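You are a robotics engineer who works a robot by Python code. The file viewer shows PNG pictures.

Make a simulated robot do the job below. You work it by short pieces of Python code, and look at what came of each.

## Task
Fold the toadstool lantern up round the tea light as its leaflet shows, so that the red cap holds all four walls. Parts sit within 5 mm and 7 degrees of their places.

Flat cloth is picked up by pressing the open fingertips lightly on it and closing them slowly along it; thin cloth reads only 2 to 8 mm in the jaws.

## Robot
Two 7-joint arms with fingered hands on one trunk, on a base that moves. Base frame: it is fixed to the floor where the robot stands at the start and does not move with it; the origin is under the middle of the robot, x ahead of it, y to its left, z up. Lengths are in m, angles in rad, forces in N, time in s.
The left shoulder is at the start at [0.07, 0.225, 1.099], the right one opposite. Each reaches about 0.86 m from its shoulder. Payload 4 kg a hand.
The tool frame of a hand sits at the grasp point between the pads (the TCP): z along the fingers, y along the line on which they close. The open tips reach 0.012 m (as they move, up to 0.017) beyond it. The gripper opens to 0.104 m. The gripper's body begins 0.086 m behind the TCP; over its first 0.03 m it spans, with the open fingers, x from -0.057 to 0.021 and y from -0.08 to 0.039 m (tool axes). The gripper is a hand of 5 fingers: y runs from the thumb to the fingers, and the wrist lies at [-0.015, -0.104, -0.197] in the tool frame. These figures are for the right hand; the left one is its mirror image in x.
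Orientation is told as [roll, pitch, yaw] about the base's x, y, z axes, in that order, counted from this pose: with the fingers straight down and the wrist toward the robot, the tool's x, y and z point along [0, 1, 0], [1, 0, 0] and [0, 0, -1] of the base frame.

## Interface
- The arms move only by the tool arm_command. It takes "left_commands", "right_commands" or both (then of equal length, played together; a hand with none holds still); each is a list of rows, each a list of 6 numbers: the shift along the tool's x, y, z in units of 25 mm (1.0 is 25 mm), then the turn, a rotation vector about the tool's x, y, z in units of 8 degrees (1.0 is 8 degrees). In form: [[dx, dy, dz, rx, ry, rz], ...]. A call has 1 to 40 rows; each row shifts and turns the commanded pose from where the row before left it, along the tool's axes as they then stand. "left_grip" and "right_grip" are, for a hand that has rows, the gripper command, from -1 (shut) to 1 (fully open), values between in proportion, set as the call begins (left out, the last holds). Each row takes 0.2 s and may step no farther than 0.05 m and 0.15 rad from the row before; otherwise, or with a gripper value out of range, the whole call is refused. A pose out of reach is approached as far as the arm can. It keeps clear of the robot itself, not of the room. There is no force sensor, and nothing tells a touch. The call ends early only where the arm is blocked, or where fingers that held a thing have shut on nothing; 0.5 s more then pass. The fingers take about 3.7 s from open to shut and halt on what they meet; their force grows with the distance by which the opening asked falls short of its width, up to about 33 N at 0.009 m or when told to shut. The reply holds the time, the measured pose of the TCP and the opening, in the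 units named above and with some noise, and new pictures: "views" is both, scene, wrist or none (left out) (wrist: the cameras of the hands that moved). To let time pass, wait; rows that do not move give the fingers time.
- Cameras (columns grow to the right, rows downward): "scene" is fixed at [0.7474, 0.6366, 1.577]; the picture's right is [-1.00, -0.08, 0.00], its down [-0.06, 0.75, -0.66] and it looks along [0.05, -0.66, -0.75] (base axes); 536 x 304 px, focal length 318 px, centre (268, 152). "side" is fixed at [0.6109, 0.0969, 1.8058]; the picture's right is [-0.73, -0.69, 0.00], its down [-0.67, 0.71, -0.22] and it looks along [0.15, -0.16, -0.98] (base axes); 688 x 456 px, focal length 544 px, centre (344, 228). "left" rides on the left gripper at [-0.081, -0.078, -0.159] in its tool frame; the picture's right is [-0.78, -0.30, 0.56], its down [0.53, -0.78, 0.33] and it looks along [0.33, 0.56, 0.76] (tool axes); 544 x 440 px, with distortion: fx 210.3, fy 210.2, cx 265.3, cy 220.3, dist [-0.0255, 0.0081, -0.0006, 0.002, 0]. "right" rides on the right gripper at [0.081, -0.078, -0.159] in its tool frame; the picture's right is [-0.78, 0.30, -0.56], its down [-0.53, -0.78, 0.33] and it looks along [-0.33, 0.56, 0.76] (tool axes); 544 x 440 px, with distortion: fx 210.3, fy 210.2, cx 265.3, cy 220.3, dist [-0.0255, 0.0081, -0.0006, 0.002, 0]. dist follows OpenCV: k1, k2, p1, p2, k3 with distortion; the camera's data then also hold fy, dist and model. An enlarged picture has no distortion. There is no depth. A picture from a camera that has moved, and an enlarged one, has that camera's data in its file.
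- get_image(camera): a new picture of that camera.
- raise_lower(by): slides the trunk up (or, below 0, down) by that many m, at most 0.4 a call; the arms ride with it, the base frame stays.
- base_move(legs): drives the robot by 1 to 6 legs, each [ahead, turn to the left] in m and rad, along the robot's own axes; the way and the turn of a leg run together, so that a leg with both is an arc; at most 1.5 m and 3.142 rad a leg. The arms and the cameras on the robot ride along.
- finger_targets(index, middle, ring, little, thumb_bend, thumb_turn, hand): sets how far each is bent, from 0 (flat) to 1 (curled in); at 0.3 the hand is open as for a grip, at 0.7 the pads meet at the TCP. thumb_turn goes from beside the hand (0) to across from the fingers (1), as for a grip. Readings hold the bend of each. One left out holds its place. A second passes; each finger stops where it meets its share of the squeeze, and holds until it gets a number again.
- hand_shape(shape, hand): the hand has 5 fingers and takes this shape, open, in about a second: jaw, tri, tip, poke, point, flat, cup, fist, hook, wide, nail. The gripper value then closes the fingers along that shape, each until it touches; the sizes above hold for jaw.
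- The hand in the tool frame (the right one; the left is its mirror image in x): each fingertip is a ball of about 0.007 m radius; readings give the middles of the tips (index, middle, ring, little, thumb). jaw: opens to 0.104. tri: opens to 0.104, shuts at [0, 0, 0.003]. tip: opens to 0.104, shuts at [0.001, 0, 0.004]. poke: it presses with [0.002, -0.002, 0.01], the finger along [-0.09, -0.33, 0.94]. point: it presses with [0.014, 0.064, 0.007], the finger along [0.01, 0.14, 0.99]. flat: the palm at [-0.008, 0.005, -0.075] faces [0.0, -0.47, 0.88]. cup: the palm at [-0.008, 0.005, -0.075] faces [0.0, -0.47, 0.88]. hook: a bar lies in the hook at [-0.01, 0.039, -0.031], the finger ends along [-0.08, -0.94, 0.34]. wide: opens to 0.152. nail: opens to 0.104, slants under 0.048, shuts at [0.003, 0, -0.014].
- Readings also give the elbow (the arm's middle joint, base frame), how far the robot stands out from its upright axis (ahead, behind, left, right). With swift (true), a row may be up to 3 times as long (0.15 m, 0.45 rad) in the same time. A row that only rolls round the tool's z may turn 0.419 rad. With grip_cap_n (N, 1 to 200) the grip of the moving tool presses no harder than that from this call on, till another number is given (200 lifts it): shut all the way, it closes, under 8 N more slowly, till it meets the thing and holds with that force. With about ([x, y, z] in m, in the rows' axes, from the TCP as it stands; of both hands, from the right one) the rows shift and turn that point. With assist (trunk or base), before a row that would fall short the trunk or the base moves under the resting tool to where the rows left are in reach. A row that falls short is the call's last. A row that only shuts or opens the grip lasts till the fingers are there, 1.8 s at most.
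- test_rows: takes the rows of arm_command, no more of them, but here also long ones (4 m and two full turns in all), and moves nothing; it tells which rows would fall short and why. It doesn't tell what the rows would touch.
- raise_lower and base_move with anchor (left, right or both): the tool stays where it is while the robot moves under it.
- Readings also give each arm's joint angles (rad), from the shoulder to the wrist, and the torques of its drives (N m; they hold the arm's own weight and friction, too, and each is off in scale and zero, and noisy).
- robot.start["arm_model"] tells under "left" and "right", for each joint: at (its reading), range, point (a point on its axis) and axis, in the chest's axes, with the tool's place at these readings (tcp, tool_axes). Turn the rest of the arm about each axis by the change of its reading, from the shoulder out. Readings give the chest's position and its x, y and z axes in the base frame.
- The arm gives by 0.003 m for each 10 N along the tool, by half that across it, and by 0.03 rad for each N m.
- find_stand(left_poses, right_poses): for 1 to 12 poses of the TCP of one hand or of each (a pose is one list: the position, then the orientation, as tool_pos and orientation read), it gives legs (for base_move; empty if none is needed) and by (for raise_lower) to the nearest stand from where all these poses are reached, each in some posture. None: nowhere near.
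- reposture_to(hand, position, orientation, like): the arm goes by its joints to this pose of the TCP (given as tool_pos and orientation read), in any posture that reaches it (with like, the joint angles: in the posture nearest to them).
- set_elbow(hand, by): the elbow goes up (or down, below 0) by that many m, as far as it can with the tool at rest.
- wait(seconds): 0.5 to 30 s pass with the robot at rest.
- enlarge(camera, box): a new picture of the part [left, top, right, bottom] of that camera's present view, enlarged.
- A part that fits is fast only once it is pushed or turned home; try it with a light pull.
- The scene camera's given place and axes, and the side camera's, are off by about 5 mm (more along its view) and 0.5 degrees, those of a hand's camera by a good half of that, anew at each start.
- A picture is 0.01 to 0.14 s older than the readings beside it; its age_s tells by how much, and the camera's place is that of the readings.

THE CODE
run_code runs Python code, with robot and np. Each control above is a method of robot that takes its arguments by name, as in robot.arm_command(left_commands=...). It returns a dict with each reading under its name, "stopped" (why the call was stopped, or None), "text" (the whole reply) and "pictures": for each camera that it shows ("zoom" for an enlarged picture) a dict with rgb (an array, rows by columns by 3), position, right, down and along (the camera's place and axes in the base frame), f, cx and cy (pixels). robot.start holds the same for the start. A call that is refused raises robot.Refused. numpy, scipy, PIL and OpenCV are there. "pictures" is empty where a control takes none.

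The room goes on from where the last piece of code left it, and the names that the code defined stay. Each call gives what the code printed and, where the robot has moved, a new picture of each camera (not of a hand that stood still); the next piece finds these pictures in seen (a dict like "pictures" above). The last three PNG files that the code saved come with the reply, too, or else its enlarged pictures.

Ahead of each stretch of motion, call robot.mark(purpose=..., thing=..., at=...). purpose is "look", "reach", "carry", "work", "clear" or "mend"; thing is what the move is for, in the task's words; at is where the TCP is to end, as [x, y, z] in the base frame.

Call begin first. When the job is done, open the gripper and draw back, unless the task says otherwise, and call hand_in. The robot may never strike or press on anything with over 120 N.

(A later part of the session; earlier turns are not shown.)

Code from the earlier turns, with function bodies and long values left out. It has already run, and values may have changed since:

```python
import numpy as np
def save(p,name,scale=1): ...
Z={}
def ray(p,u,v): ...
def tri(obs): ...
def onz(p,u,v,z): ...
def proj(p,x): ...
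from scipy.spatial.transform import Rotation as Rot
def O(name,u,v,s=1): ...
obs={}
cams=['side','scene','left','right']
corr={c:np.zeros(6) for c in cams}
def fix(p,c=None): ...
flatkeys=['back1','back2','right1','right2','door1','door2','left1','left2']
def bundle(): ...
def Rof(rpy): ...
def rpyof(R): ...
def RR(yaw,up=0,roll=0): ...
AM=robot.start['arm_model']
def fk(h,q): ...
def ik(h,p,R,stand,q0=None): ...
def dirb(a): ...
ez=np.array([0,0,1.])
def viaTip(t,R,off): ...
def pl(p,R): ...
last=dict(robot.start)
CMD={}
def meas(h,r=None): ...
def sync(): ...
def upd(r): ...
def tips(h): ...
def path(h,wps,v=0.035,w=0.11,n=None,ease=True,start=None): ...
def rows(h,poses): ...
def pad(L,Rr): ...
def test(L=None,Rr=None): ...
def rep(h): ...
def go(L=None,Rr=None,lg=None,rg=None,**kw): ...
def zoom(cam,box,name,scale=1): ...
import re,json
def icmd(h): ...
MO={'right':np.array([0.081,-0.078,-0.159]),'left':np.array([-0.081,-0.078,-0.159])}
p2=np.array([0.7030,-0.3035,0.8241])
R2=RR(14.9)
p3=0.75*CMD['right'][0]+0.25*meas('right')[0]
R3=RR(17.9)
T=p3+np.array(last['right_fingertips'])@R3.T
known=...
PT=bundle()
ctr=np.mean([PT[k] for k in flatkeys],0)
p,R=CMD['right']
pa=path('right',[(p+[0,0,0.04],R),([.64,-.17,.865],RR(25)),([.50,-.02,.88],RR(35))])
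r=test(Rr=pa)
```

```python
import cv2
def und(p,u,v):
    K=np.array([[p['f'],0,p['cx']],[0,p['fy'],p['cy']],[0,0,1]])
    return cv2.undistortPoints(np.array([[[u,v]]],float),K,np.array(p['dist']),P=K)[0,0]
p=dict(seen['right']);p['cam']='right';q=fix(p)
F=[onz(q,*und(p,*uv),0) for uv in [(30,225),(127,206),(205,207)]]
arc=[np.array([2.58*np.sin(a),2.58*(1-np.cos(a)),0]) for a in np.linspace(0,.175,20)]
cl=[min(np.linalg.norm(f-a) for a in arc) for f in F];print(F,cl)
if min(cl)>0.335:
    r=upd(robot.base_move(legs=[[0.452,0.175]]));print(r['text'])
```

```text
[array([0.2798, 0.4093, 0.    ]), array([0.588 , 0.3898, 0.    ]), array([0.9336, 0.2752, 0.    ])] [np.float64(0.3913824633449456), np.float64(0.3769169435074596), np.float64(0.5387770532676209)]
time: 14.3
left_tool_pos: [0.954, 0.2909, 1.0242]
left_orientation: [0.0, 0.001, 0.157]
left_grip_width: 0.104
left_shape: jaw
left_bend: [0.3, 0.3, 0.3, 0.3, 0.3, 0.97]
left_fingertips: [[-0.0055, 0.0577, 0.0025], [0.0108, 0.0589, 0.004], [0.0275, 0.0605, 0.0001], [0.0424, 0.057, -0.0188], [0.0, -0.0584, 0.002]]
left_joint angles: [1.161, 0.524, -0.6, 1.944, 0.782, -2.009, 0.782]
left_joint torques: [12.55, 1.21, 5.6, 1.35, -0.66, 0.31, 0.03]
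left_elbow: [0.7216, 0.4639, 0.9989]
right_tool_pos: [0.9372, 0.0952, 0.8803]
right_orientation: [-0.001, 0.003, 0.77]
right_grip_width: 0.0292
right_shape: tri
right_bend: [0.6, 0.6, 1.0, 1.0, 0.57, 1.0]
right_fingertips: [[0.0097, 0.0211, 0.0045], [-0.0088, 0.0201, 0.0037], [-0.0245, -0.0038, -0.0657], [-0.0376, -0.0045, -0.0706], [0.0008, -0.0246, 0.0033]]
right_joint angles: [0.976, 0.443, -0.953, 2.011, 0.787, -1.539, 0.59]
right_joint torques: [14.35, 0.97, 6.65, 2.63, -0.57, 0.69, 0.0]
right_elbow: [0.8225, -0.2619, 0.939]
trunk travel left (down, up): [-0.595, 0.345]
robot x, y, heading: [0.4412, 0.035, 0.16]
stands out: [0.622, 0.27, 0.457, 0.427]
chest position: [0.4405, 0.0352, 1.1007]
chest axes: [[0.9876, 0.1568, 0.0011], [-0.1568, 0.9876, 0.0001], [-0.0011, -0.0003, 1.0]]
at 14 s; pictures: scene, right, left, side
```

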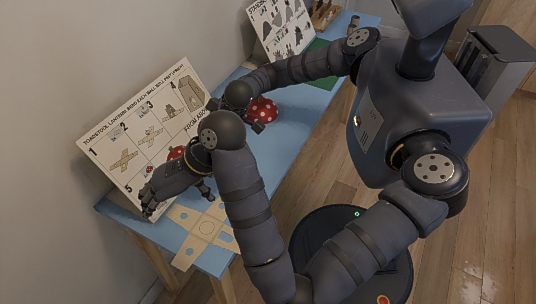

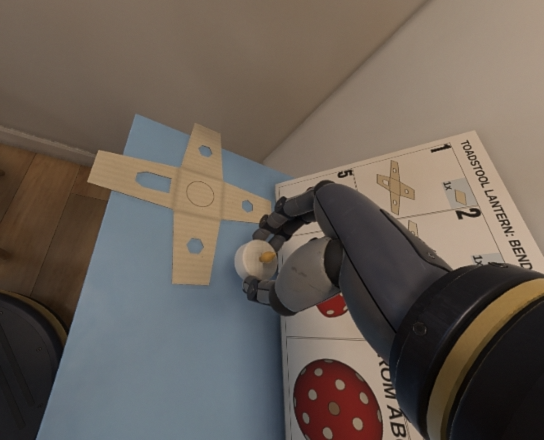

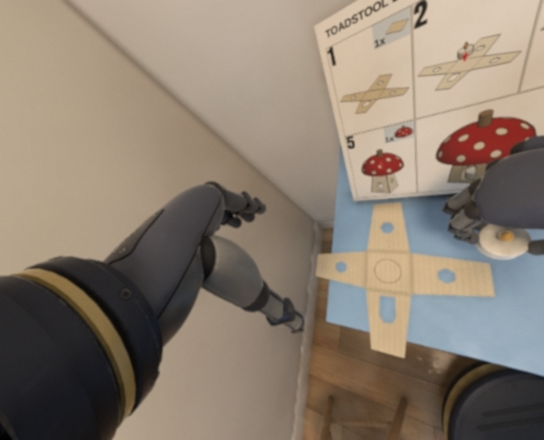

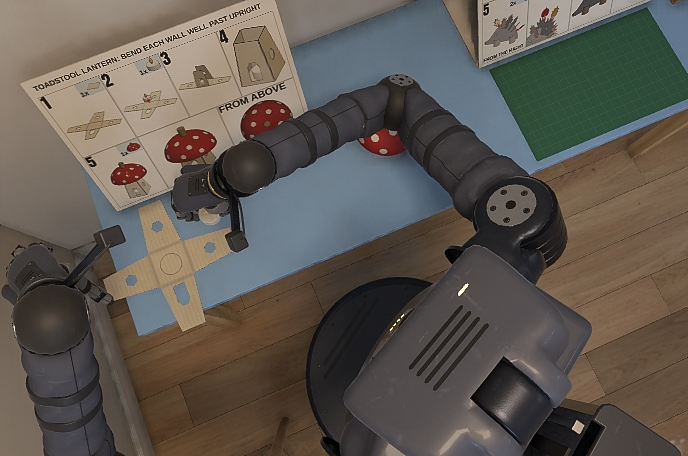

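```python
hd=0.1577
CMD['left']=(CMD['left'][0],Rot.from_euler('z',hd).as_matrix()@RR(0));CMD['right']=(CMD['right'][0],Rot.from_euler('z',hd).as_matrix()@RR(35))
for h in('left','right'): CMD[h]=(icmd(h),CMD[h][1]);rep(h)
def box(cam,pts,m=12):
    p=dict(robot.get_image(camera=cam)['pictures'][cam]);p['cam']=cam;q=fix(p)
    uv=np.array([proj(q,x) for x in pts]);H,W=p['rgb'].shape[:2]
    lo=np.maximum(uv.min(0)-m,0);hi=np.minimum(uv.max(0)+m,[W,H]);return [lo[0],lo[1],hi[0],hi[1]]
def hz(h,bx,name,s=2):
    p=zoom(h,bx,name,s);p['position']=0.25*np.array(p['position'])+0.75*(CMD[h][0]+CMD[h][1]@MO[h]);return p
FP=[PT[k] for k in flatkeys]
hz('right',box('right',FP),'r5');hz('left',box('left',FP),'l5')
```

```text
left [0.954  0.2909 1.0242] [0.  0.1 9. ] err mm [-2.1 -1.1  0.2] deg [-0.   0.1 -0. ] w 0.104 
  q [1.161, 0.524, -0.6, 1.944, 0.782, -2.009, 0.782] tq [12.55, 1.21, 5.6, 1.35, -0.66, 0.31, 0.03] el [0.7216, 0.4639, 0.9989] 
  bend [0.3, 0.3, 0.3, 0.3, 0.3, 0.97] tips [[-0.0055, 0.0577, 0.0025], [0.0108, 0.0589, 0.004], [0.0275, 0.0605, 0.0001], [0.0424, 0.057, -0.0188], [0.0, -0.0584, 0.002]]
right [0.9372 0.0952 0.8803] [-0.1  0.2 44.1] err mm [-0.8  1.1 -0.5] deg [-0.2  0.1  0.1] w 0.0292 
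  q [0.976, 0.443, -0.953, 2.011, 0.787, -1.539, 0.59] tq [14.35, 0.97, 6.65, 2.63, -0.57, 0.69, 0.0] el [0.8225, -0.2619, 0.939] 
  bend [0.6, 0.6, 1.0, 1.0, 0.57, 1.0] tips [[0.0097, 0.0211, 0.0045], [-0.0088, 0.0201, 0.0037], [-0.0245, -0.0038, -0.0657], [-0.0376, -0.0045, -0.0706], [0.0008, -0.0246, 0.0033]]
at 14 s; pictures: scene, side, r5.png, l5.png
```

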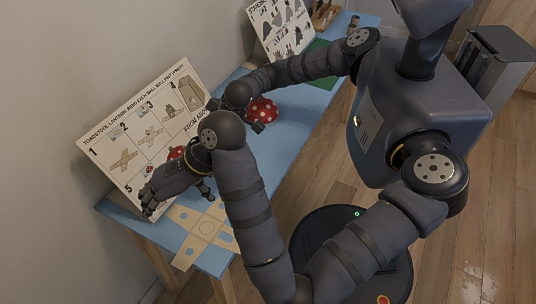

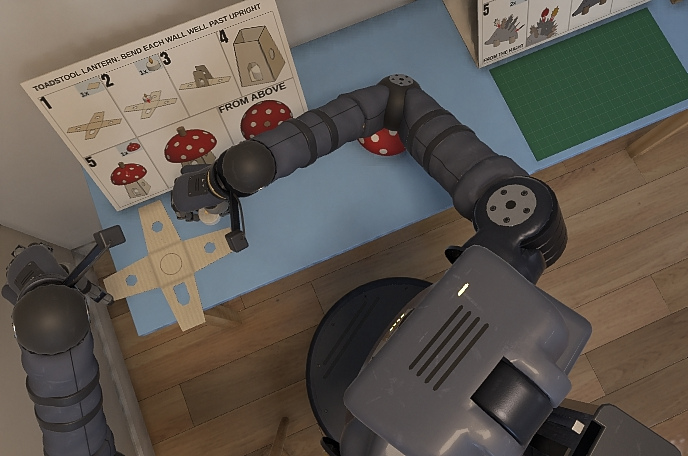

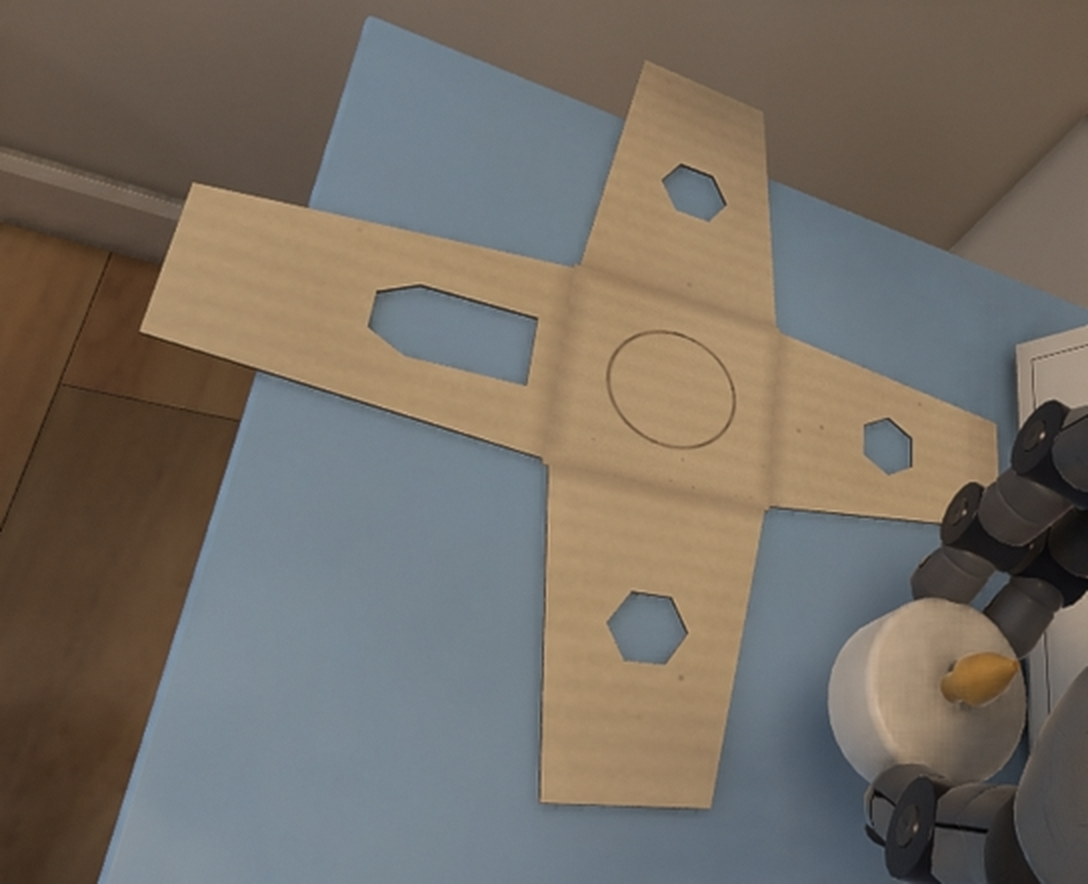

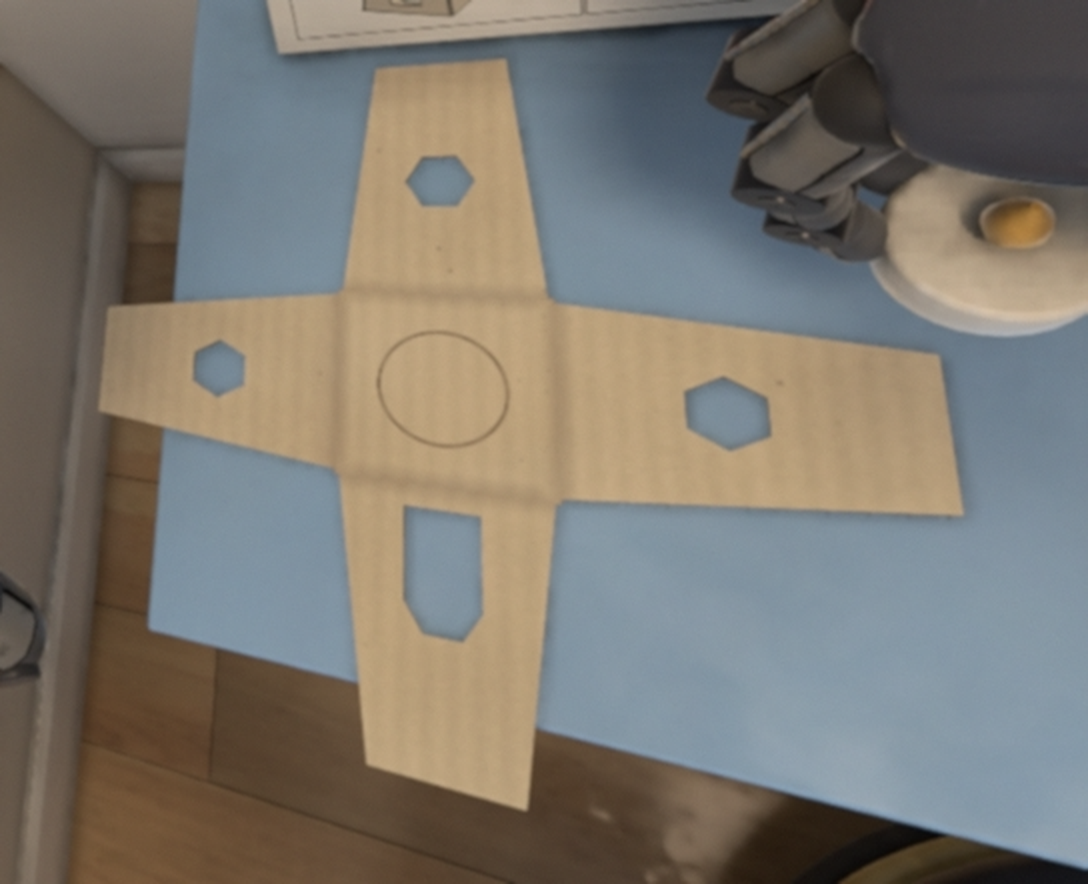

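```python
for k,uv in {'back1':(996,423),'right1':(711,806),'right2':(541,802),'door1':(141,331),'door2':(193,183),'left1':(646,61),'left2':(764,112)}.items(): obs[k].append(O('r5',*uv,2))
for k,uv in {'back1':(375,69),'back2':(507,59),'right1':(939,354),'right2':(963,516),'door1':(527,810),'door2':(366,764),'left1':(100,411),'left2':(108,306)}.items(): obs[k].append(O('l5',*uv,2))
obs['leafBL']+=[O('r5',1017,346,2),O('l5',279,53,2)]
PT=bundle()
for c in cams: print(c,corr[c])
for k in PT: print(k,PT[k])
ctr=np.mean([PT[k] for k in flatkeys],0)
a=(PT['back1']+PT['back2']-PT['door1']-PT['door2'])/2;b=(PT['left1']+PT['left2']-PT['right1']-PT['right2'])/2
TH=(np.degrees(np.arctan2(a[1],a[0]))+np.degrees(np.arctan2(b[1],b[0]))-90)/2
print(ctr,np.linalg.norm(a),np.linalg.norm(b),TH)
C0=ctr.copy();U=dirb(TH);V=dirb(TH+90)
def uv_(x): d=np.array(x)-C0;return (np.array([d@U,d@V,d[2]])*1000).round(1)
q=fix(Z['r5'])
for n,uv in dict(corner=(368,15),front1=(312,200),front2=(102,880),left1=(620,119),left2=(1080,303),bFL=(578,265),bFR=(545,460),bBR=(767,508),bBL=(778,330),door_a=(538,318),door_b=(527,384),door_top=(372,310),win_a=(607,625),win_b=(688,632),win_c=(650,592),win_d=(646,663),ring1=(607,380),ring2=(735,398),ring3=(665,331),ring4=(680,448)).items(): print(n,uv_(onz(q,uv[0]/2,uv[1]/2,C0[2])))
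print([uv_(PT[k]) for k in flatkeys+['leafBL','leafTL']])
p,R=CMD['right']
for n,uv,dz in (('flame',(1018,664),0.0228),('top',(947,690),0.0005)): print(n,R.T@(onz(q,uv[0]/2,uv[1]/2,p[2]+dz)-p))
```

```text
chi2 76.9199227000055 n 155 sd first pt [0.0008 0.0006 0.001 ]
side [-0.0006  0.001  -0.0002 -0.0064  0.0017 -0.0002]
scene [-0.0056 -0.0004  0.0048 -0.0003 -0.0004 -0.0003]
left [-0.0023 -0.0013 -0.0088 -0.0018 -0.0024 -0.0018]
right [ 0.0007  0.0014  0.001   0.0052  0.0001 -0.0013]
back1 [1.0868 0.184  0.7621]
back2 [1.0685 0.1421 0.7622]
right1 [0.9286 0.0857 0.7619]
right2 [0.8866 0.1036 0.7618]
door1 [0.8303 0.244  0.7617]
door2 [0.8482 0.2863 0.762 ]
left1 [0.9887 0.3423 0.7621]
left2 [1.0309 0.3248 0.7621]
knob [ 0.8517 -0.285   0.8391]
flame [ 0.7039 -0.2995  0.7989]
spF [ 0.8212 -0.2662  0.8077]
spFL [ 0.8397 -0.235   0.7973]
spL [ 0.8702 -0.2544  0.8077]
spO1 [ 0.8131 -0.2326  0.777 ]
spO2 [ 0.7875 -0.2749  0.7768]
leafTL [1.2442 0.1515 1.033 ]
leafBL [1.1105 0.2153 0.7664]
flame2 [ 0.722  -0.2514  0.7994]
ltop2 [ 0.7217 -0.2517  0.7768]
[0.9586 0.2141 0.762 ] 0.25931928497360146 0.25981836225043425 -23.168892262994916
corner [-104.6  100.5    0. ]
front1 [-104.6   28.8    0. ]
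front2 [-105.3 -148.5    0. ]
left1 [-28.2  99.5   0. ]
left2 [180.9 100.2   0. ]
bFL [-34.1  35.1   0. ]
bFR [-34.5 -34.3   0. ]
bBR [ 34.5 -34.7   0. ]
bBL [34.5 34.5  0. ]
door_a [-42.9  11.8   0. ]
door_b [-42.7 -11.3   0. ]
door_top [-84.6  -0.4   0. ]
win_a [-11.4 -80.9   0. ]
win_b [ 12.  -79.8   0. ]
win_c [ -0.4 -69.2   0. ]
win_d [  0.7 -90.5   0. ]
ring1 [-20.6  -3.1   0. ]
ring2 [20.8  2.7  0. ]
ring3 [-4.7 20.4  0. ]
ring4 [  4.1 -20.4   0. ]
[array([129.7,  22.8,   0.1]), array([129.4, -22.9,   0.2]), array([  22.9, -129.9,   -0.1]), array([ -22.6, -129.9,   -0.2]), array([-129.7,  -22.9,   -0.3]), array([-129.9,   22.9,    0. ]), array([-22.7, 129.7,   0.1]), array([ 22.9, 130.2,   0.1]), array([139.2,  60.8,   4.4]), array([287.2,  54.8, 271. ])]
flame [ 0.0007 -0.0004 -0.0228]
top [ 0.0013 -0.0012 -0.0005]
at 14 s; pictures: none, as the robot has not moved
```

```python
def jac(h,q):
    p,R,_=fk(h,q);J=np.zeros((6,7))
    for i in range(7):
        d=np.array(q,float);d[i]+=1e-5;a,B,_=fk(h,d);J[:3,i]=(a-p)/1e-5;J[3:,i]=Rot.from_matrix(B@R.T).as_rotvec()/1e-5
    return J
def sim(h,poses,stand,q=None):
    x,y,hd,z=stand;Rc=Rot.from_euler('z',hd).as_matrix();q=np.array(last[h+'_joint angles'] if q is None else q,float);out=[]
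    for p,R in poses:
        pc=Rc.T@(p-[x,y,z]);Rt=Rc.T@R
        for it in range(3):
            a,B,pts=fk(h,q);e=np.r_[pc-a,Rot.from_matrix(Rt@B.T).as_rotvec()];J=jac(h,q)
            q=q+J.T@np.linalg.solve(J@J.T+1e-5*np.eye(6),e)
        out.append((q.copy(),Rc@fk(h,q)[2][3]+[x,y,z]))
    return out
s0=(0,0,0,1.099)
o=sim('right',path('right',[([.703,-.302,.825],RR(15))],start=(np.array([.4452,-.2458,1.0353]),RR(0))),s0,AM['right']['at']);print(o[-1])
o=sim('right',path('right',[([.64,-.17,.865],RR(25)),([.50,-.02,.88],RR(35))],start=(np.array([.7224,-.2535,.776]),RR(18))),s0,[1.005, 0.51, -0.794, 1.035, 0.925, -1.035, -0.021]);print(o[-1])
for dz in (0,0.07):
    ST=(.4405,.0352,hd,1.099+dz)
    pa=path('right',[(C0+.06*ez,RR(45)),(C0+.015*ez,RR(45)),(C0-.107*V+.01*ez,RR(50))],start=(CMD['right'][0]+dz*ez,CMD['right'][1]))
    print(dz);[print('  ',a.round(2),b.round(3)) for a,b in sim('right',pa,ST)[::3]+sim('right',pa,ST)[-1:]]
```

```text
(array([ 0.987 ,  0.6224, -0.686 ,  1.1785,  0.9264, -1.1648,  0.0015]), array([ 0.3083, -0.4071,  0.9602]))
(array([ 0.9623,  0.4395, -0.9344,  2.0071,  0.7811, -1.5444,  0.5768]), array([ 0.3273, -0.3508,  0.9342]))
0
   [ 1.    0.38 -0.98  1.94  0.76 -1.53  0.59] [ 0.827 -0.239  0.939]
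   [ 1.02  0.16 -1.07  1.67  0.65 -1.43  0.59] [ 0.832 -0.167  0.935]
   [ 0.92  0.15 -1.14  1.57  0.57 -1.27  0.56] [ 0.814 -0.165  0.907]
   [ 0.85  0.38 -1.13  1.85  0.62 -1.28  0.53] [ 0.799 -0.242  0.898]
   [ 0.82  0.46 -1.11  1.93  0.64 -1.27  0.52] [ 0.791 -0.268  0.898]
0.07
   [ 0.98  0.39 -0.98  1.95  0.75 -1.52  0.59] [ 0.823 -0.244  1.005]
   [ 0.96  0.21 -1.09  1.7   0.62 -1.38  0.58] [ 0.822 -0.184  0.988]
   [ 0.86  0.14 -1.18  1.49  0.5  -1.17  0.56] [ 0.8   -0.164  0.959]
   [ 0.79  0.28 -1.19  1.63  0.52 -1.12  0.52] [ 0.787 -0.212  0.947]
   [ 0.73  0.46 -1.18  1.82  0.54 -1.11  0.51] [ 0.771 -0.27   0.947]
at 14 s; pictures: none, as the robot has not moved
```

```python
robot.mark(purpose='carry',thing='tea light',at=[.9586,.2141,.777])
r=upd(robot.raise_lower(by=0.07));print(r['stopped'],r['chest position'])
r=upd(robot.finger_targets(index=0,middle=1,ring=1,little=1,thumb_bend=0.3,thumb_turn=0.2,hand='left'));print(r['stopped'])
for h in('left','right'): CMD[h]=(icmd(h),CMD[h][1]);rep(h)
zoom('scene',[100,90,280,230],'c6',2)
zoom('side',[0,200,150,380],'s6',1.5)
```

```text
None [0.4427, 0.0342, 1.1694]
None
left [0.9555 0.2933 1.0939] [0.  0.1 9. ] err mm [-0.6  1.7 -0.2] deg [-0.   0.1 -0. ] w 0.13 
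  q [1.162, 0.525, -0.602, 1.944, 0.782, -2.009, 0.784] tq [13.14, 0.66, 5.49, 1.57, -0.54, 0.24, 0.01] el [0.7253, 0.4657, 1.0683] 
  bend [0.15, 0.73, 0.72, 0.71, 0.29, 0.57] tips [[-0.0095, 0.077, -0.007], [0.0101, 0.0047, -0.0055], [0.0267, 0.0054, -0.0045], [0.0394, 0.0051, -0.011], [-0.0608, -0.0582, -0.0145]]
right [0.9377 0.0951 0.9498] [-0.1  0.2 44.1] err mm [-0.3  0.7 -0.8] deg [-0.2  0.1  0.1] w 0.0288 
  q [0.977, 0.443, -0.953, 2.009, 0.789, -1.539, 0.592] tq [14.9, 0.26, 6.76, 2.5, -0.46, 0.64, -0.03] el [0.8238, -0.2602, 1.0106] 
  bend [0.6, 0.61, 1.0, 1.0, 0.57, 1.0] tips [[0.0079, 0.0197, 0.0038], [-0.0079, 0.019, 0.0034], [-0.0245, -0.0038, -0.0657], [-0.0376, -0.0045, -0.0706], [0.0008, -0.0246, 0.0033]]
at 17 s; pictures: scene, right, left, side, c6.png, s6.png
```

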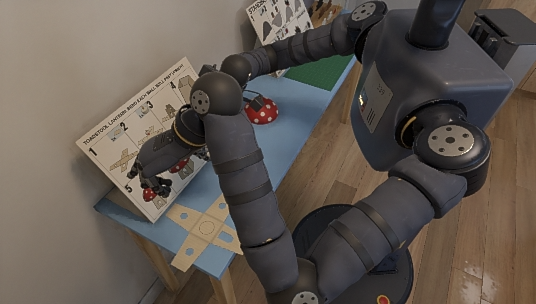

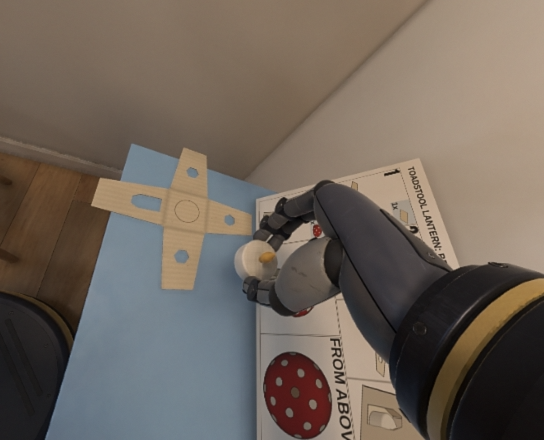

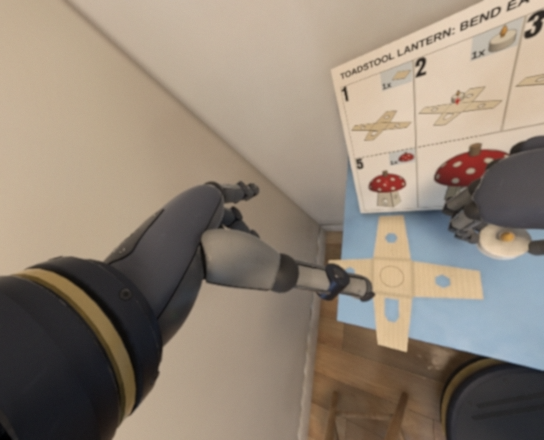

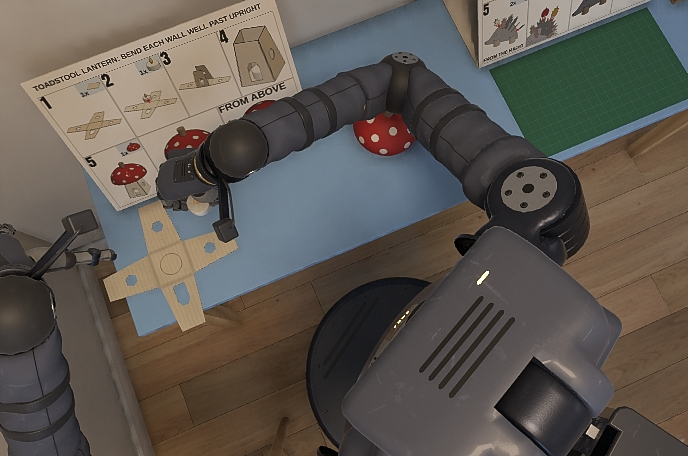

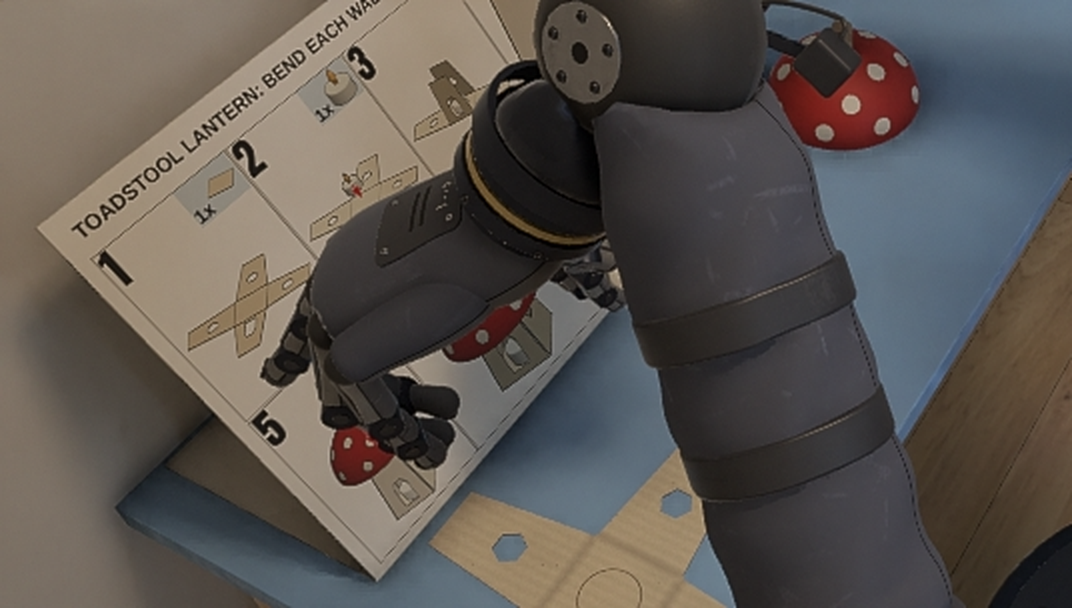

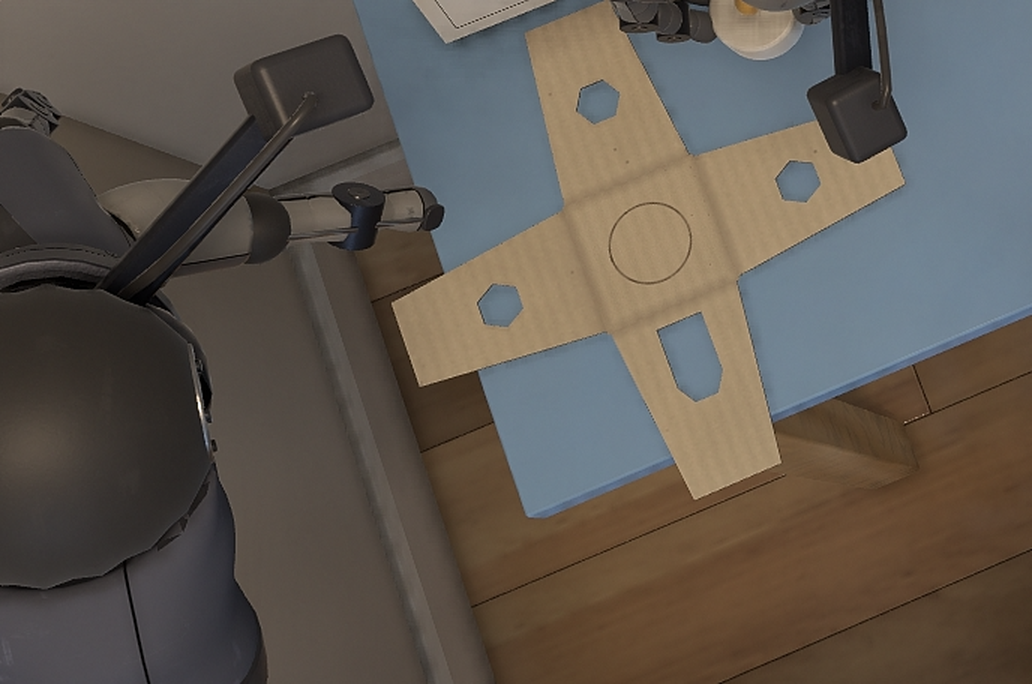

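```python
ST=(.4412,.035,hd,1.169)
def W(u,v,z): return C0+(u*U+v*V+z*ez)/1000
tipL=np.array([-0.012,0.100,-0.025])
def show(h,pa,k=4):
    o=sim(h,pa,ST)
    for a,b in o[::k]+o[-1:]: print('  ',h,a.round(2),b.round(3))
La=path('left',[viaTip(W(-110,70,200),RR(-10,10),tipL),viaTip(W(-175,0,10),RR(TH,20),tipL)])
Ra=path('right',[(W(5,-15,80),RR(45)),(W(0,0,30),RR(45))],n=len(La)+2)
r=test(La,Ra);show('left',La);show('right',Ra)
if 'short' not in r['text']:
    go(La,Ra)
    hz('right',[160,170,350,350],'r7');hz('left',box('left',FP),'l7');zoom('scene',[160,185,270,265],'c7',2)
```

```text
every row is in reach
left fingertips at the last pose, as now bent (base frame): [[0.785, 0.291, 0.747], [0.731, 0.336, 0.721], [0.736, 0.352, 0.722], [0.741, 0.364, 0.727], [0.646, 0.295, 0.708]]
right fingertips at the last pose, as now bent (base frame): [[0.967, 0.234, 0.788], [0.977, 0.222, 0.788], [0.973, 0.194, 0.858], [0.981, 0.185, 0.863], [0.941, 0.196, 0.789]]
   left [ 1.11  0.57 -0.58  2.01  0.8  -1.99  0.78] [0.708 0.475 1.059]
   left [ 0.7   0.86 -0.37  2.35  0.88 -1.74  0.71] [0.591 0.535 1.012]
   left [-0.28  1.11  0.11  2.52  0.77 -1.08  0.53] [0.408 0.559 1.026]
   left [-0.76  0.93  0.12  2.37  0.6  -0.53  0.17] [0.315 0.513 1.015]
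   left [-0.71  0.92 -0.16  2.11  0.56 -0.17  0.  ] [0.318 0.506 1.002]
   left [-0.71  0.92 -0.16  2.11  0.56 -0.17  0.  ] [0.318 0.506 1.002]
   right [ 0.98  0.43 -0.96  1.99  0.78 -1.53  0.59] [ 0.822 -0.257  1.007]
   right [ 0.97  0.35 -1.02  1.89  0.71 -1.48  0.59] [ 0.824 -0.229  0.998]
   right [ 0.94  0.26 -1.08  1.75  0.63 -1.39  0.58] [ 0.82  -0.2    0.986]
   right [ 0.9   0.19 -1.13  1.62  0.56 -1.29  0.57] [ 0.812 -0.179  0.973]
   right [ 0.86  0.15 -1.17  1.52  0.51 -1.19  0.56] [ 0.802 -0.167  0.961]
   right [ 0.85  0.14 -1.18  1.49  0.5  -1.16  0.56] [ 0.799 -0.164  0.957]
left [0.8006 0.3522 0.9271] [-0.3 -9.8 -9.6] err mm [ 76.7  24.6 212.8] deg [ 2.6  9.9 13.4] w 0.1502 
  q [0.182, 1.559, -0.478, 2.512, 0.679, -0.81, 0.949] tq [5.14, 6.44, 6.06, 1.18, -0.52, 0.13, -0.05] el [0.4442, 0.5938, 1.1553] 
  bend [0.01, 1.0, 0.98, 0.86, 0.37, 0.21] tips [[-0.0122, 0.0965, -0.0242], [0.01, -0.0073, -0.0568], [0.0238, -0.0141, -0.0583], [0.0302, -0.0201, -0.0383], [-0.0991, -0.0412, -0.0544]]
right [0.9523 0.172  0.8861] [-0.1  0.3 44.7] err mm [ -6.3 -42.1  94.1] deg [-0.2  0.2 -0.3] w 0.0288 
  q [0.939, 0.25, -1.079, 1.751, 0.627, -1.396, 0.579] tq [15.12, -0.84, 6.7, 3.88, -0.47, 0.74, -0.03] el [0.8208, -0.1986, 0.9834] 
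  bend [0.6, 0.61, 1.0, 1.0, 0.57, 1.0] tips [[0.0079, 0.0197, 0.0038], [-0.0079, 0.019, 0.0034], [-0.0245, -0.0038, -0.0657], [-0.0376, -0.0045, -0.0706], [0.0008, -0.0246, 0.0033]]
at 19 s; pictures: scene, right, left, side, r7.png, l7.png, c7.png
```

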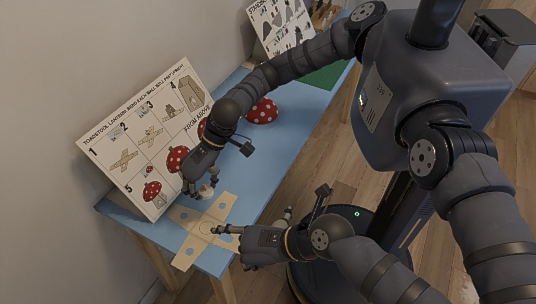

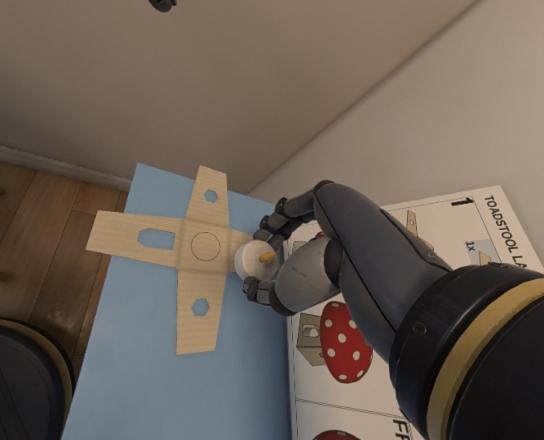

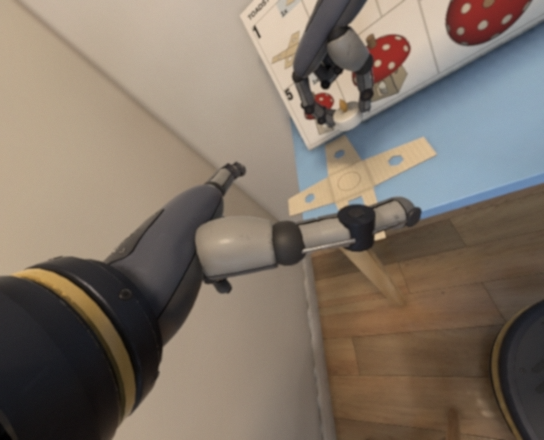

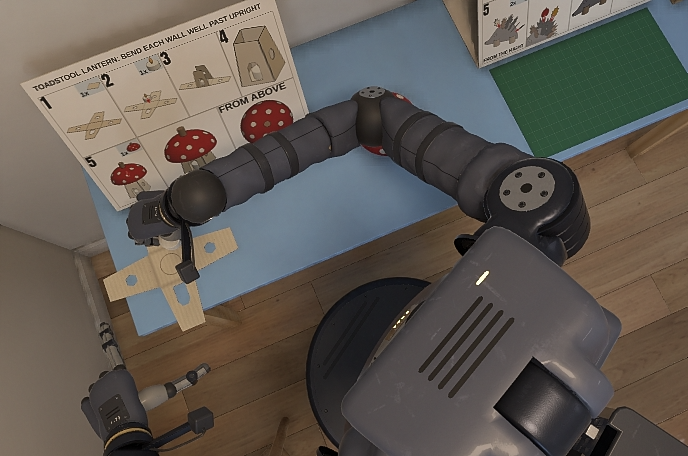

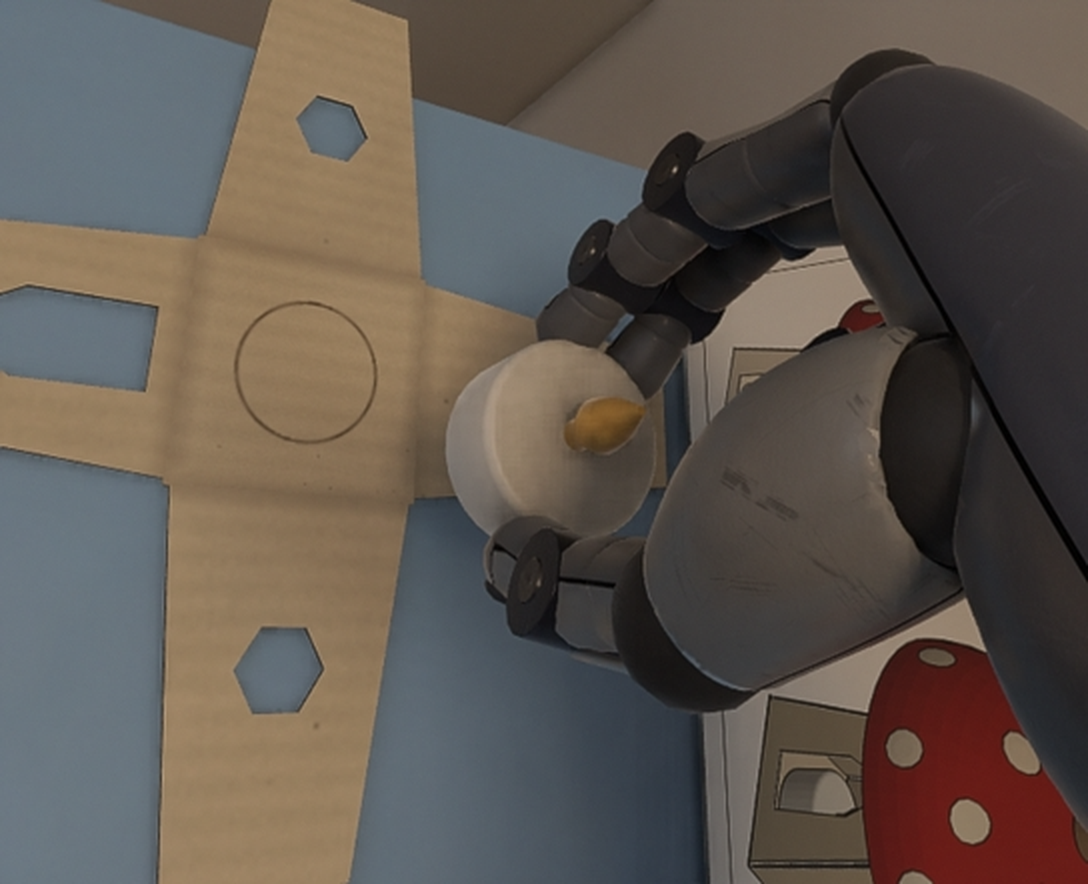

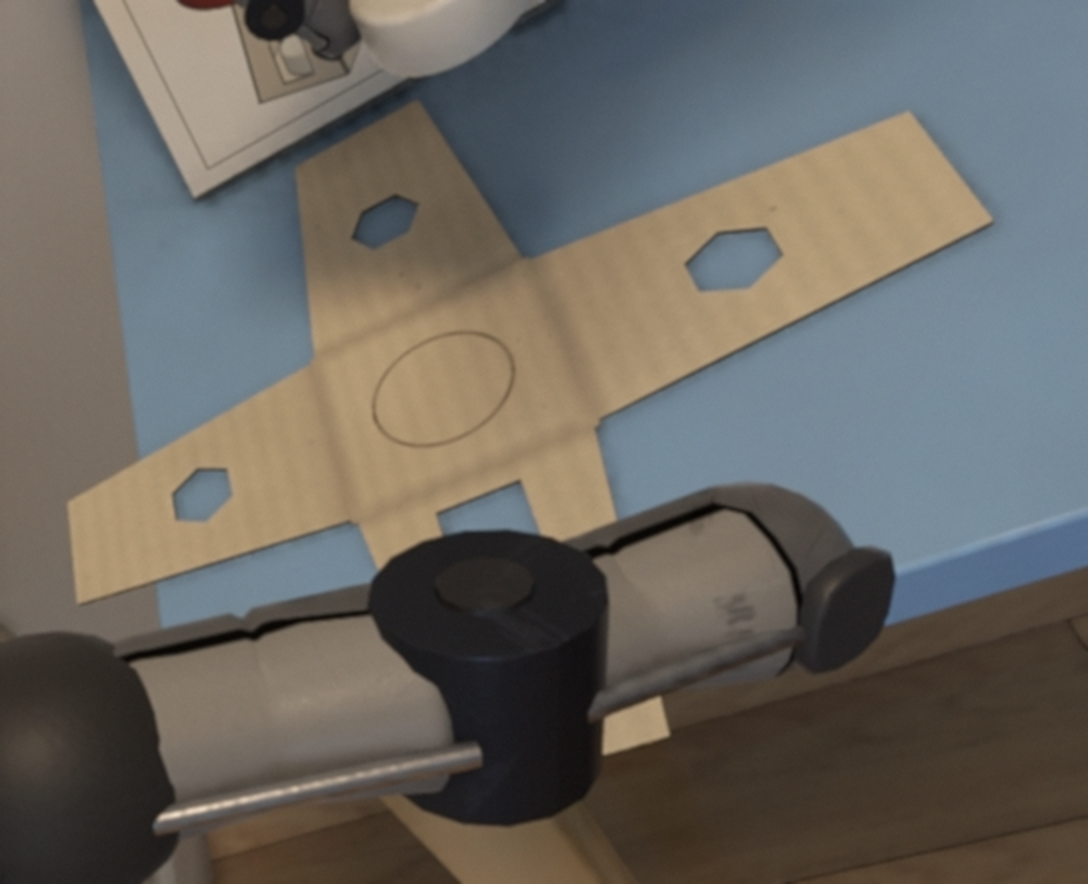

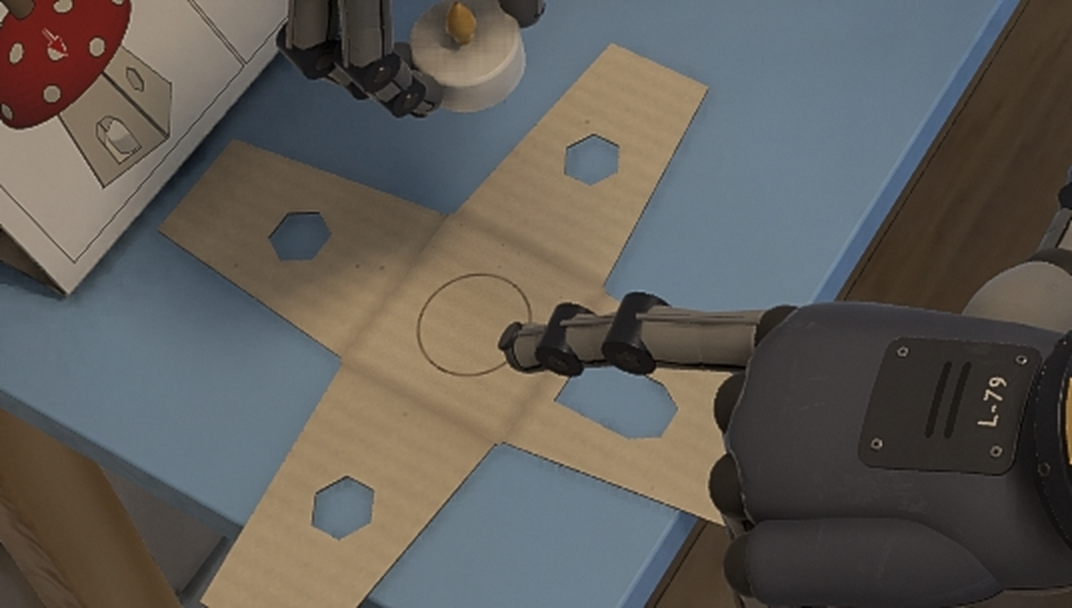

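```python
print(last['text'][:600]);print(last['text'][-600:])
def resync(h,poses=None):
    p,R=meas(h)
    if poses:
        k=int(np.argmin([np.linalg.norm(a-p)+0.1*Rot.from_matrix(B.T@R).magnitude() for a,B in poses]))
        if Rot.from_matrix(poses[k][1].T@R).magnitude()<0.012: R=poses[k][1]
    CMD[h]=(p,R);CMD[h]=(icmd(h),R)
resync('left',La);resync('right',Ra);rep('left');rep('right')
def go(L=None,Rr=None,lg=None,rg=None,**kw):
    D=pad(L,Rr);a={h+'_commands':rows(h,x) for h,x in D.items()}
    if lg is not None:a['left_grip']=float(lg/0.052-1)
    if rg is not None:a['right_grip']=float(rg/0.052-1)
    r=upd(robot.arm_command(**a,**kw));bad=bool(r['stopped'])
    for h,x in D.items():
        CMD[h]=x[-1];rep(h)
        if np.linalg.norm(meas(h)[0]-CMD[h][0])>0.007: bad=True
    extra=[l for l in r['text'].split('\n') if not re.match(r'(time|left_|right_|trunk travel|robot x|stands|chest)',l)]
    if extra: print('NOTE',extra)
    if bad:
        print('STOPPED/SHORT',r['stopped'])
        for h in D: resync(h,D[h])
        raise RuntimeError('stopped')
    return r
tipL=np.array([-0.0122,0.0965,-0.0242])
La=path('left',[viaTip(W(-135,35,85),RR(-20,12),tipL),viaTip(W(-160,0,5),RR(TH,20),tipL)])
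Ra=path('right',[(W(3,-8,70),RR(45)),(W(0,0,30),RR(45))],n=len(La))
r=test(La,Ra);show('left',La,1)
```

```text
time: 19.2
left_tool_pos: [0.8006, 0.3522, 0.9271]
left_orientation: [-0.005, -0.171, -0.168]
left_grip_width: 0.1502
left_shape: fingers
left_bend: [0.01, 1.0, 0.98, 0.86, 0.37, 0.21]
left_fingertips: [[-0.0122, 0.0965, -0.0242], [0.01, -0.0073, -0.0568], [0.0238, -0.0141, -0.0583], [0.0302, -0.0201, -0.0383], [-0.0991, -0.0412, -0.0544]]
left_joint angles: [0.182, 1.559, -0.478, 2.512, 0.679, -0.81, 0.949]
left_joint torques: [5.14, 6.44, 6.06, 1.18, -0.52, 0.13, -0.05]
left_elbow: [0.4442, 0.5938, 1.1553]
left hand out of reach, approached as far as the arm can: row 9 (row 9: joint 4 at its
0.0706], [0.0008, -0.0246, 0.0033]]
right_joint angles: [0.939, 0.25, -1.079, 1.751, 0.627, -1.396, 0.579]
right_joint torques: [15.12, -0.84, 6.7, 3.88, -0.47, 0.74, -0.03]
right_elbow: [0.8208, -0.1986, 0.9834]
left joints allow a turn about the tool's z of: [0.349, 0.0]
right joints allow a turn about the tool's z of: [1.047, -2.443]
trunk travel left (down, up): [-0.665, 0.275]
robot x, y, heading: [0.4411, 0.0349, 0.16]
stands out: [0.582, 0.27, 0.623, 0.357]
chest position: [0.4426, 0.0344, 1.1693]
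chest axes: [[0.9876, 0.1569, -0.0004], [-0.1569, 0.9876, -0.0002], [0.0004, 0.0003, 1.0]]
left [0.8006 0.3522 0.9271] [-0.3 -9.8 -9.6] err mm [0.1 1.6 1.7] deg [0. 0. 0.] w 0.1502 
  q [0.182, 1.559, -0.478, 2.512, 0.679, -0.81, 0.949] tq [5.14, 6.44, 6.06, 1.18, -0.52, 0.13, -0.05] el [0.4442, 0.5938, 1.1553] 
  bend [0.01, 1.0, 0.98, 0.86, 0.37, 0.21] tips [[-0.0122, 0.0965, -0.0242], [0.01, -0.0073, -0.0568], [0.0238, -0.0141, -0.0583], [0.0302, -0.0201, -0.0383], [-0.0991, -0.0412, -0.0544]]
right [0.9523 0.172  0.8861] [-0.1  0.3 44.7] err mm [-0.9  1.7 -0.9] deg [-0.2  0.2  0. ] w 0.0288 
  q [0.939, 0.25, -1.079, 1.751, 0.627, -1.396, 0.579] tq [15.12, -0.84, 6.7, 3.88, -0.47, 0.74, -0.03] el [0.8208, -0.1986, 0.9834] 
  bend [0.6, 0.61, 1.0, 1.0, 0.57, 1.0] tips [[0.0079, 0.0197, 0.0038], [-0.0079, 0.019, 0.0034], [-0.0245, -0.0038, -0.0657], [-0.0376, -0.0045, -0.0706], [0.0008, -0.0246, 0.0033]]
every row is in reach
left fingertips at the last pose, as now bent (base frame): [[0.81, 0.278, 0.767], [0.72, 0.34, 0.762], [0.718, 0.356, 0.762], [0.722, 0.362, 0.74], [0.648, 0.252, 0.748]]
right fingertips at the last pose, as now bent (base frame): [[0.967, 0.233, 0.788], [0.977, 0.221, 0.788], [0.973, 0.193, 0.858], [0.981, 0.184, 0.863], [0.941, 0.196, 0.789]]
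   left [ 0.14  1.55 -0.52  2.5   0.59 -0.75  0.97] [0.442 0.597 1.156]
   left [ 0.09  1.55 -0.57  2.47  0.48 -0.68  1.  ] [0.441 0.597 1.154]
   left [ 0.03  1.53 -0.62  2.44  0.34 -0.61  1.02] [0.44  0.596 1.145]
   left [-0.03  1.49 -0.66  2.39  0.21 -0.54  1.04] [0.438 0.595 1.131]
   left [-0.08  1.44 -0.69  2.33  0.08 -0.47  1.06] [0.434 0.592 1.114]
   left [-0.2   1.38 -0.67  2.27 -0.17 -0.4   1.19] [0.425 0.586 1.092]
   left [-0.31  1.29 -0.63  2.2  -0.37 -0.34  1.28] [0.411 0.576 1.068]
   left [-0.4   1.2  -0.57  2.14 -0.52 -0.28  1.32] [0.394 0.563 1.044]
   left [-0.45  1.13 -0.52  2.09 -0.61 -0.22  1.33] [0.379 0.551 1.026]
   left [-0.45  1.13 -0.52  2.09 -0.61 -0.22  1.33] [0.379 0.551 1.026]
at 19 s; pictures: scene, side
```

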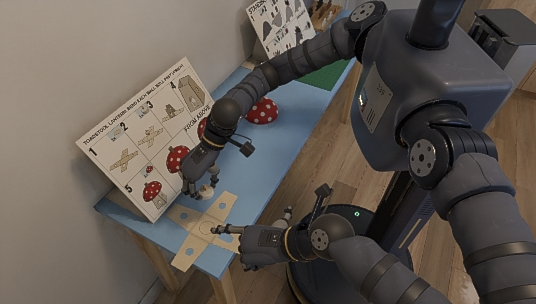

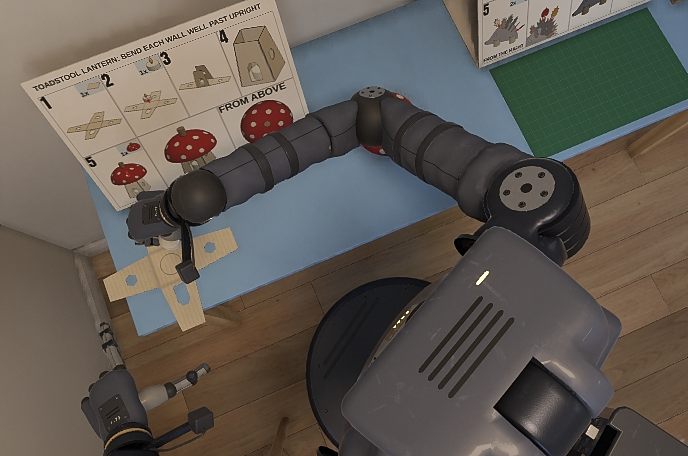

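```python
r=upd(robot.finger_targets(thumb_bend=0.7,thumb_turn=1.0,hand='left'))
go(La,Ra)
print(icmd('left')-CMD['left'][0],icmd('right')-CMD['right'][0])
hz('right',[160,170,350,350],'r7');hz('left',box('left',FP+[tips('left')[0]]),'l7');zoom('scene',[170,190,280,270],'c7',2)
```

```text
left [0.7391 0.3207 0.7111] [  0.1 -19.9 -23.1] err mm [-1.4  0.  -0.2] deg [0.1 0.1 0. ] w 0.0897 
  q [-0.487, 1.117, -0.482, 2.096, -0.571, -0.216, 1.283] tq [1.56, 5.25, 4.61, 5.58, -0.39, 0.09, 0.02] el [0.3767, 0.5463, 1.0244] 
  bend [0.01, 1.0, 1.0, 1.0, 0.77, 0.99] tips [[-0.0122, 0.0965, -0.0242], [0.01, -0.0073, -0.0568], [0.0252, -0.0106, -0.0631], [0.0355, -0.0098, -0.0671], [-0.0012, -0.0052, 0.0004]]
right [0.9591 0.2143 0.7917] [ 0.   0.2 45. ] err mm [ 0.5  0.2 -0.3] deg [-0.1  0.1 -0. ] w 0.0294 
  q [0.838, 0.133, -1.166, 1.489, 0.487, -1.169, 0.552] tq [15.47, -2.42, 6.13, 4.85, -0.42, 0.67, -0.03] el [0.7995, -0.1609, 0.9569] 
  bend [0.6, 0.61, 1.0, 1.0, 0.56, 1.0] tips [[0.0079, 0.0197, 0.0038], [-0.0089, 0.0183, 0.0043], [-0.0245, -0.0038, -0.0657], [-0.0376, -0.0045, -0.0706], [0.0008, -0.0246, 0.0033]]
NOTE ["left joints allow a turn about the tool's z of: [4.538, -2.443]", "right joints allow a turn about the tool's z of: [1.222, -1.745]"]
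[-0.0008  0.0004 -0.0002] [-0.0001 -0.0006  0.0002]
at 23 s; pictures: scene, right, left, side, r7.png, l7.png, c7.png
```

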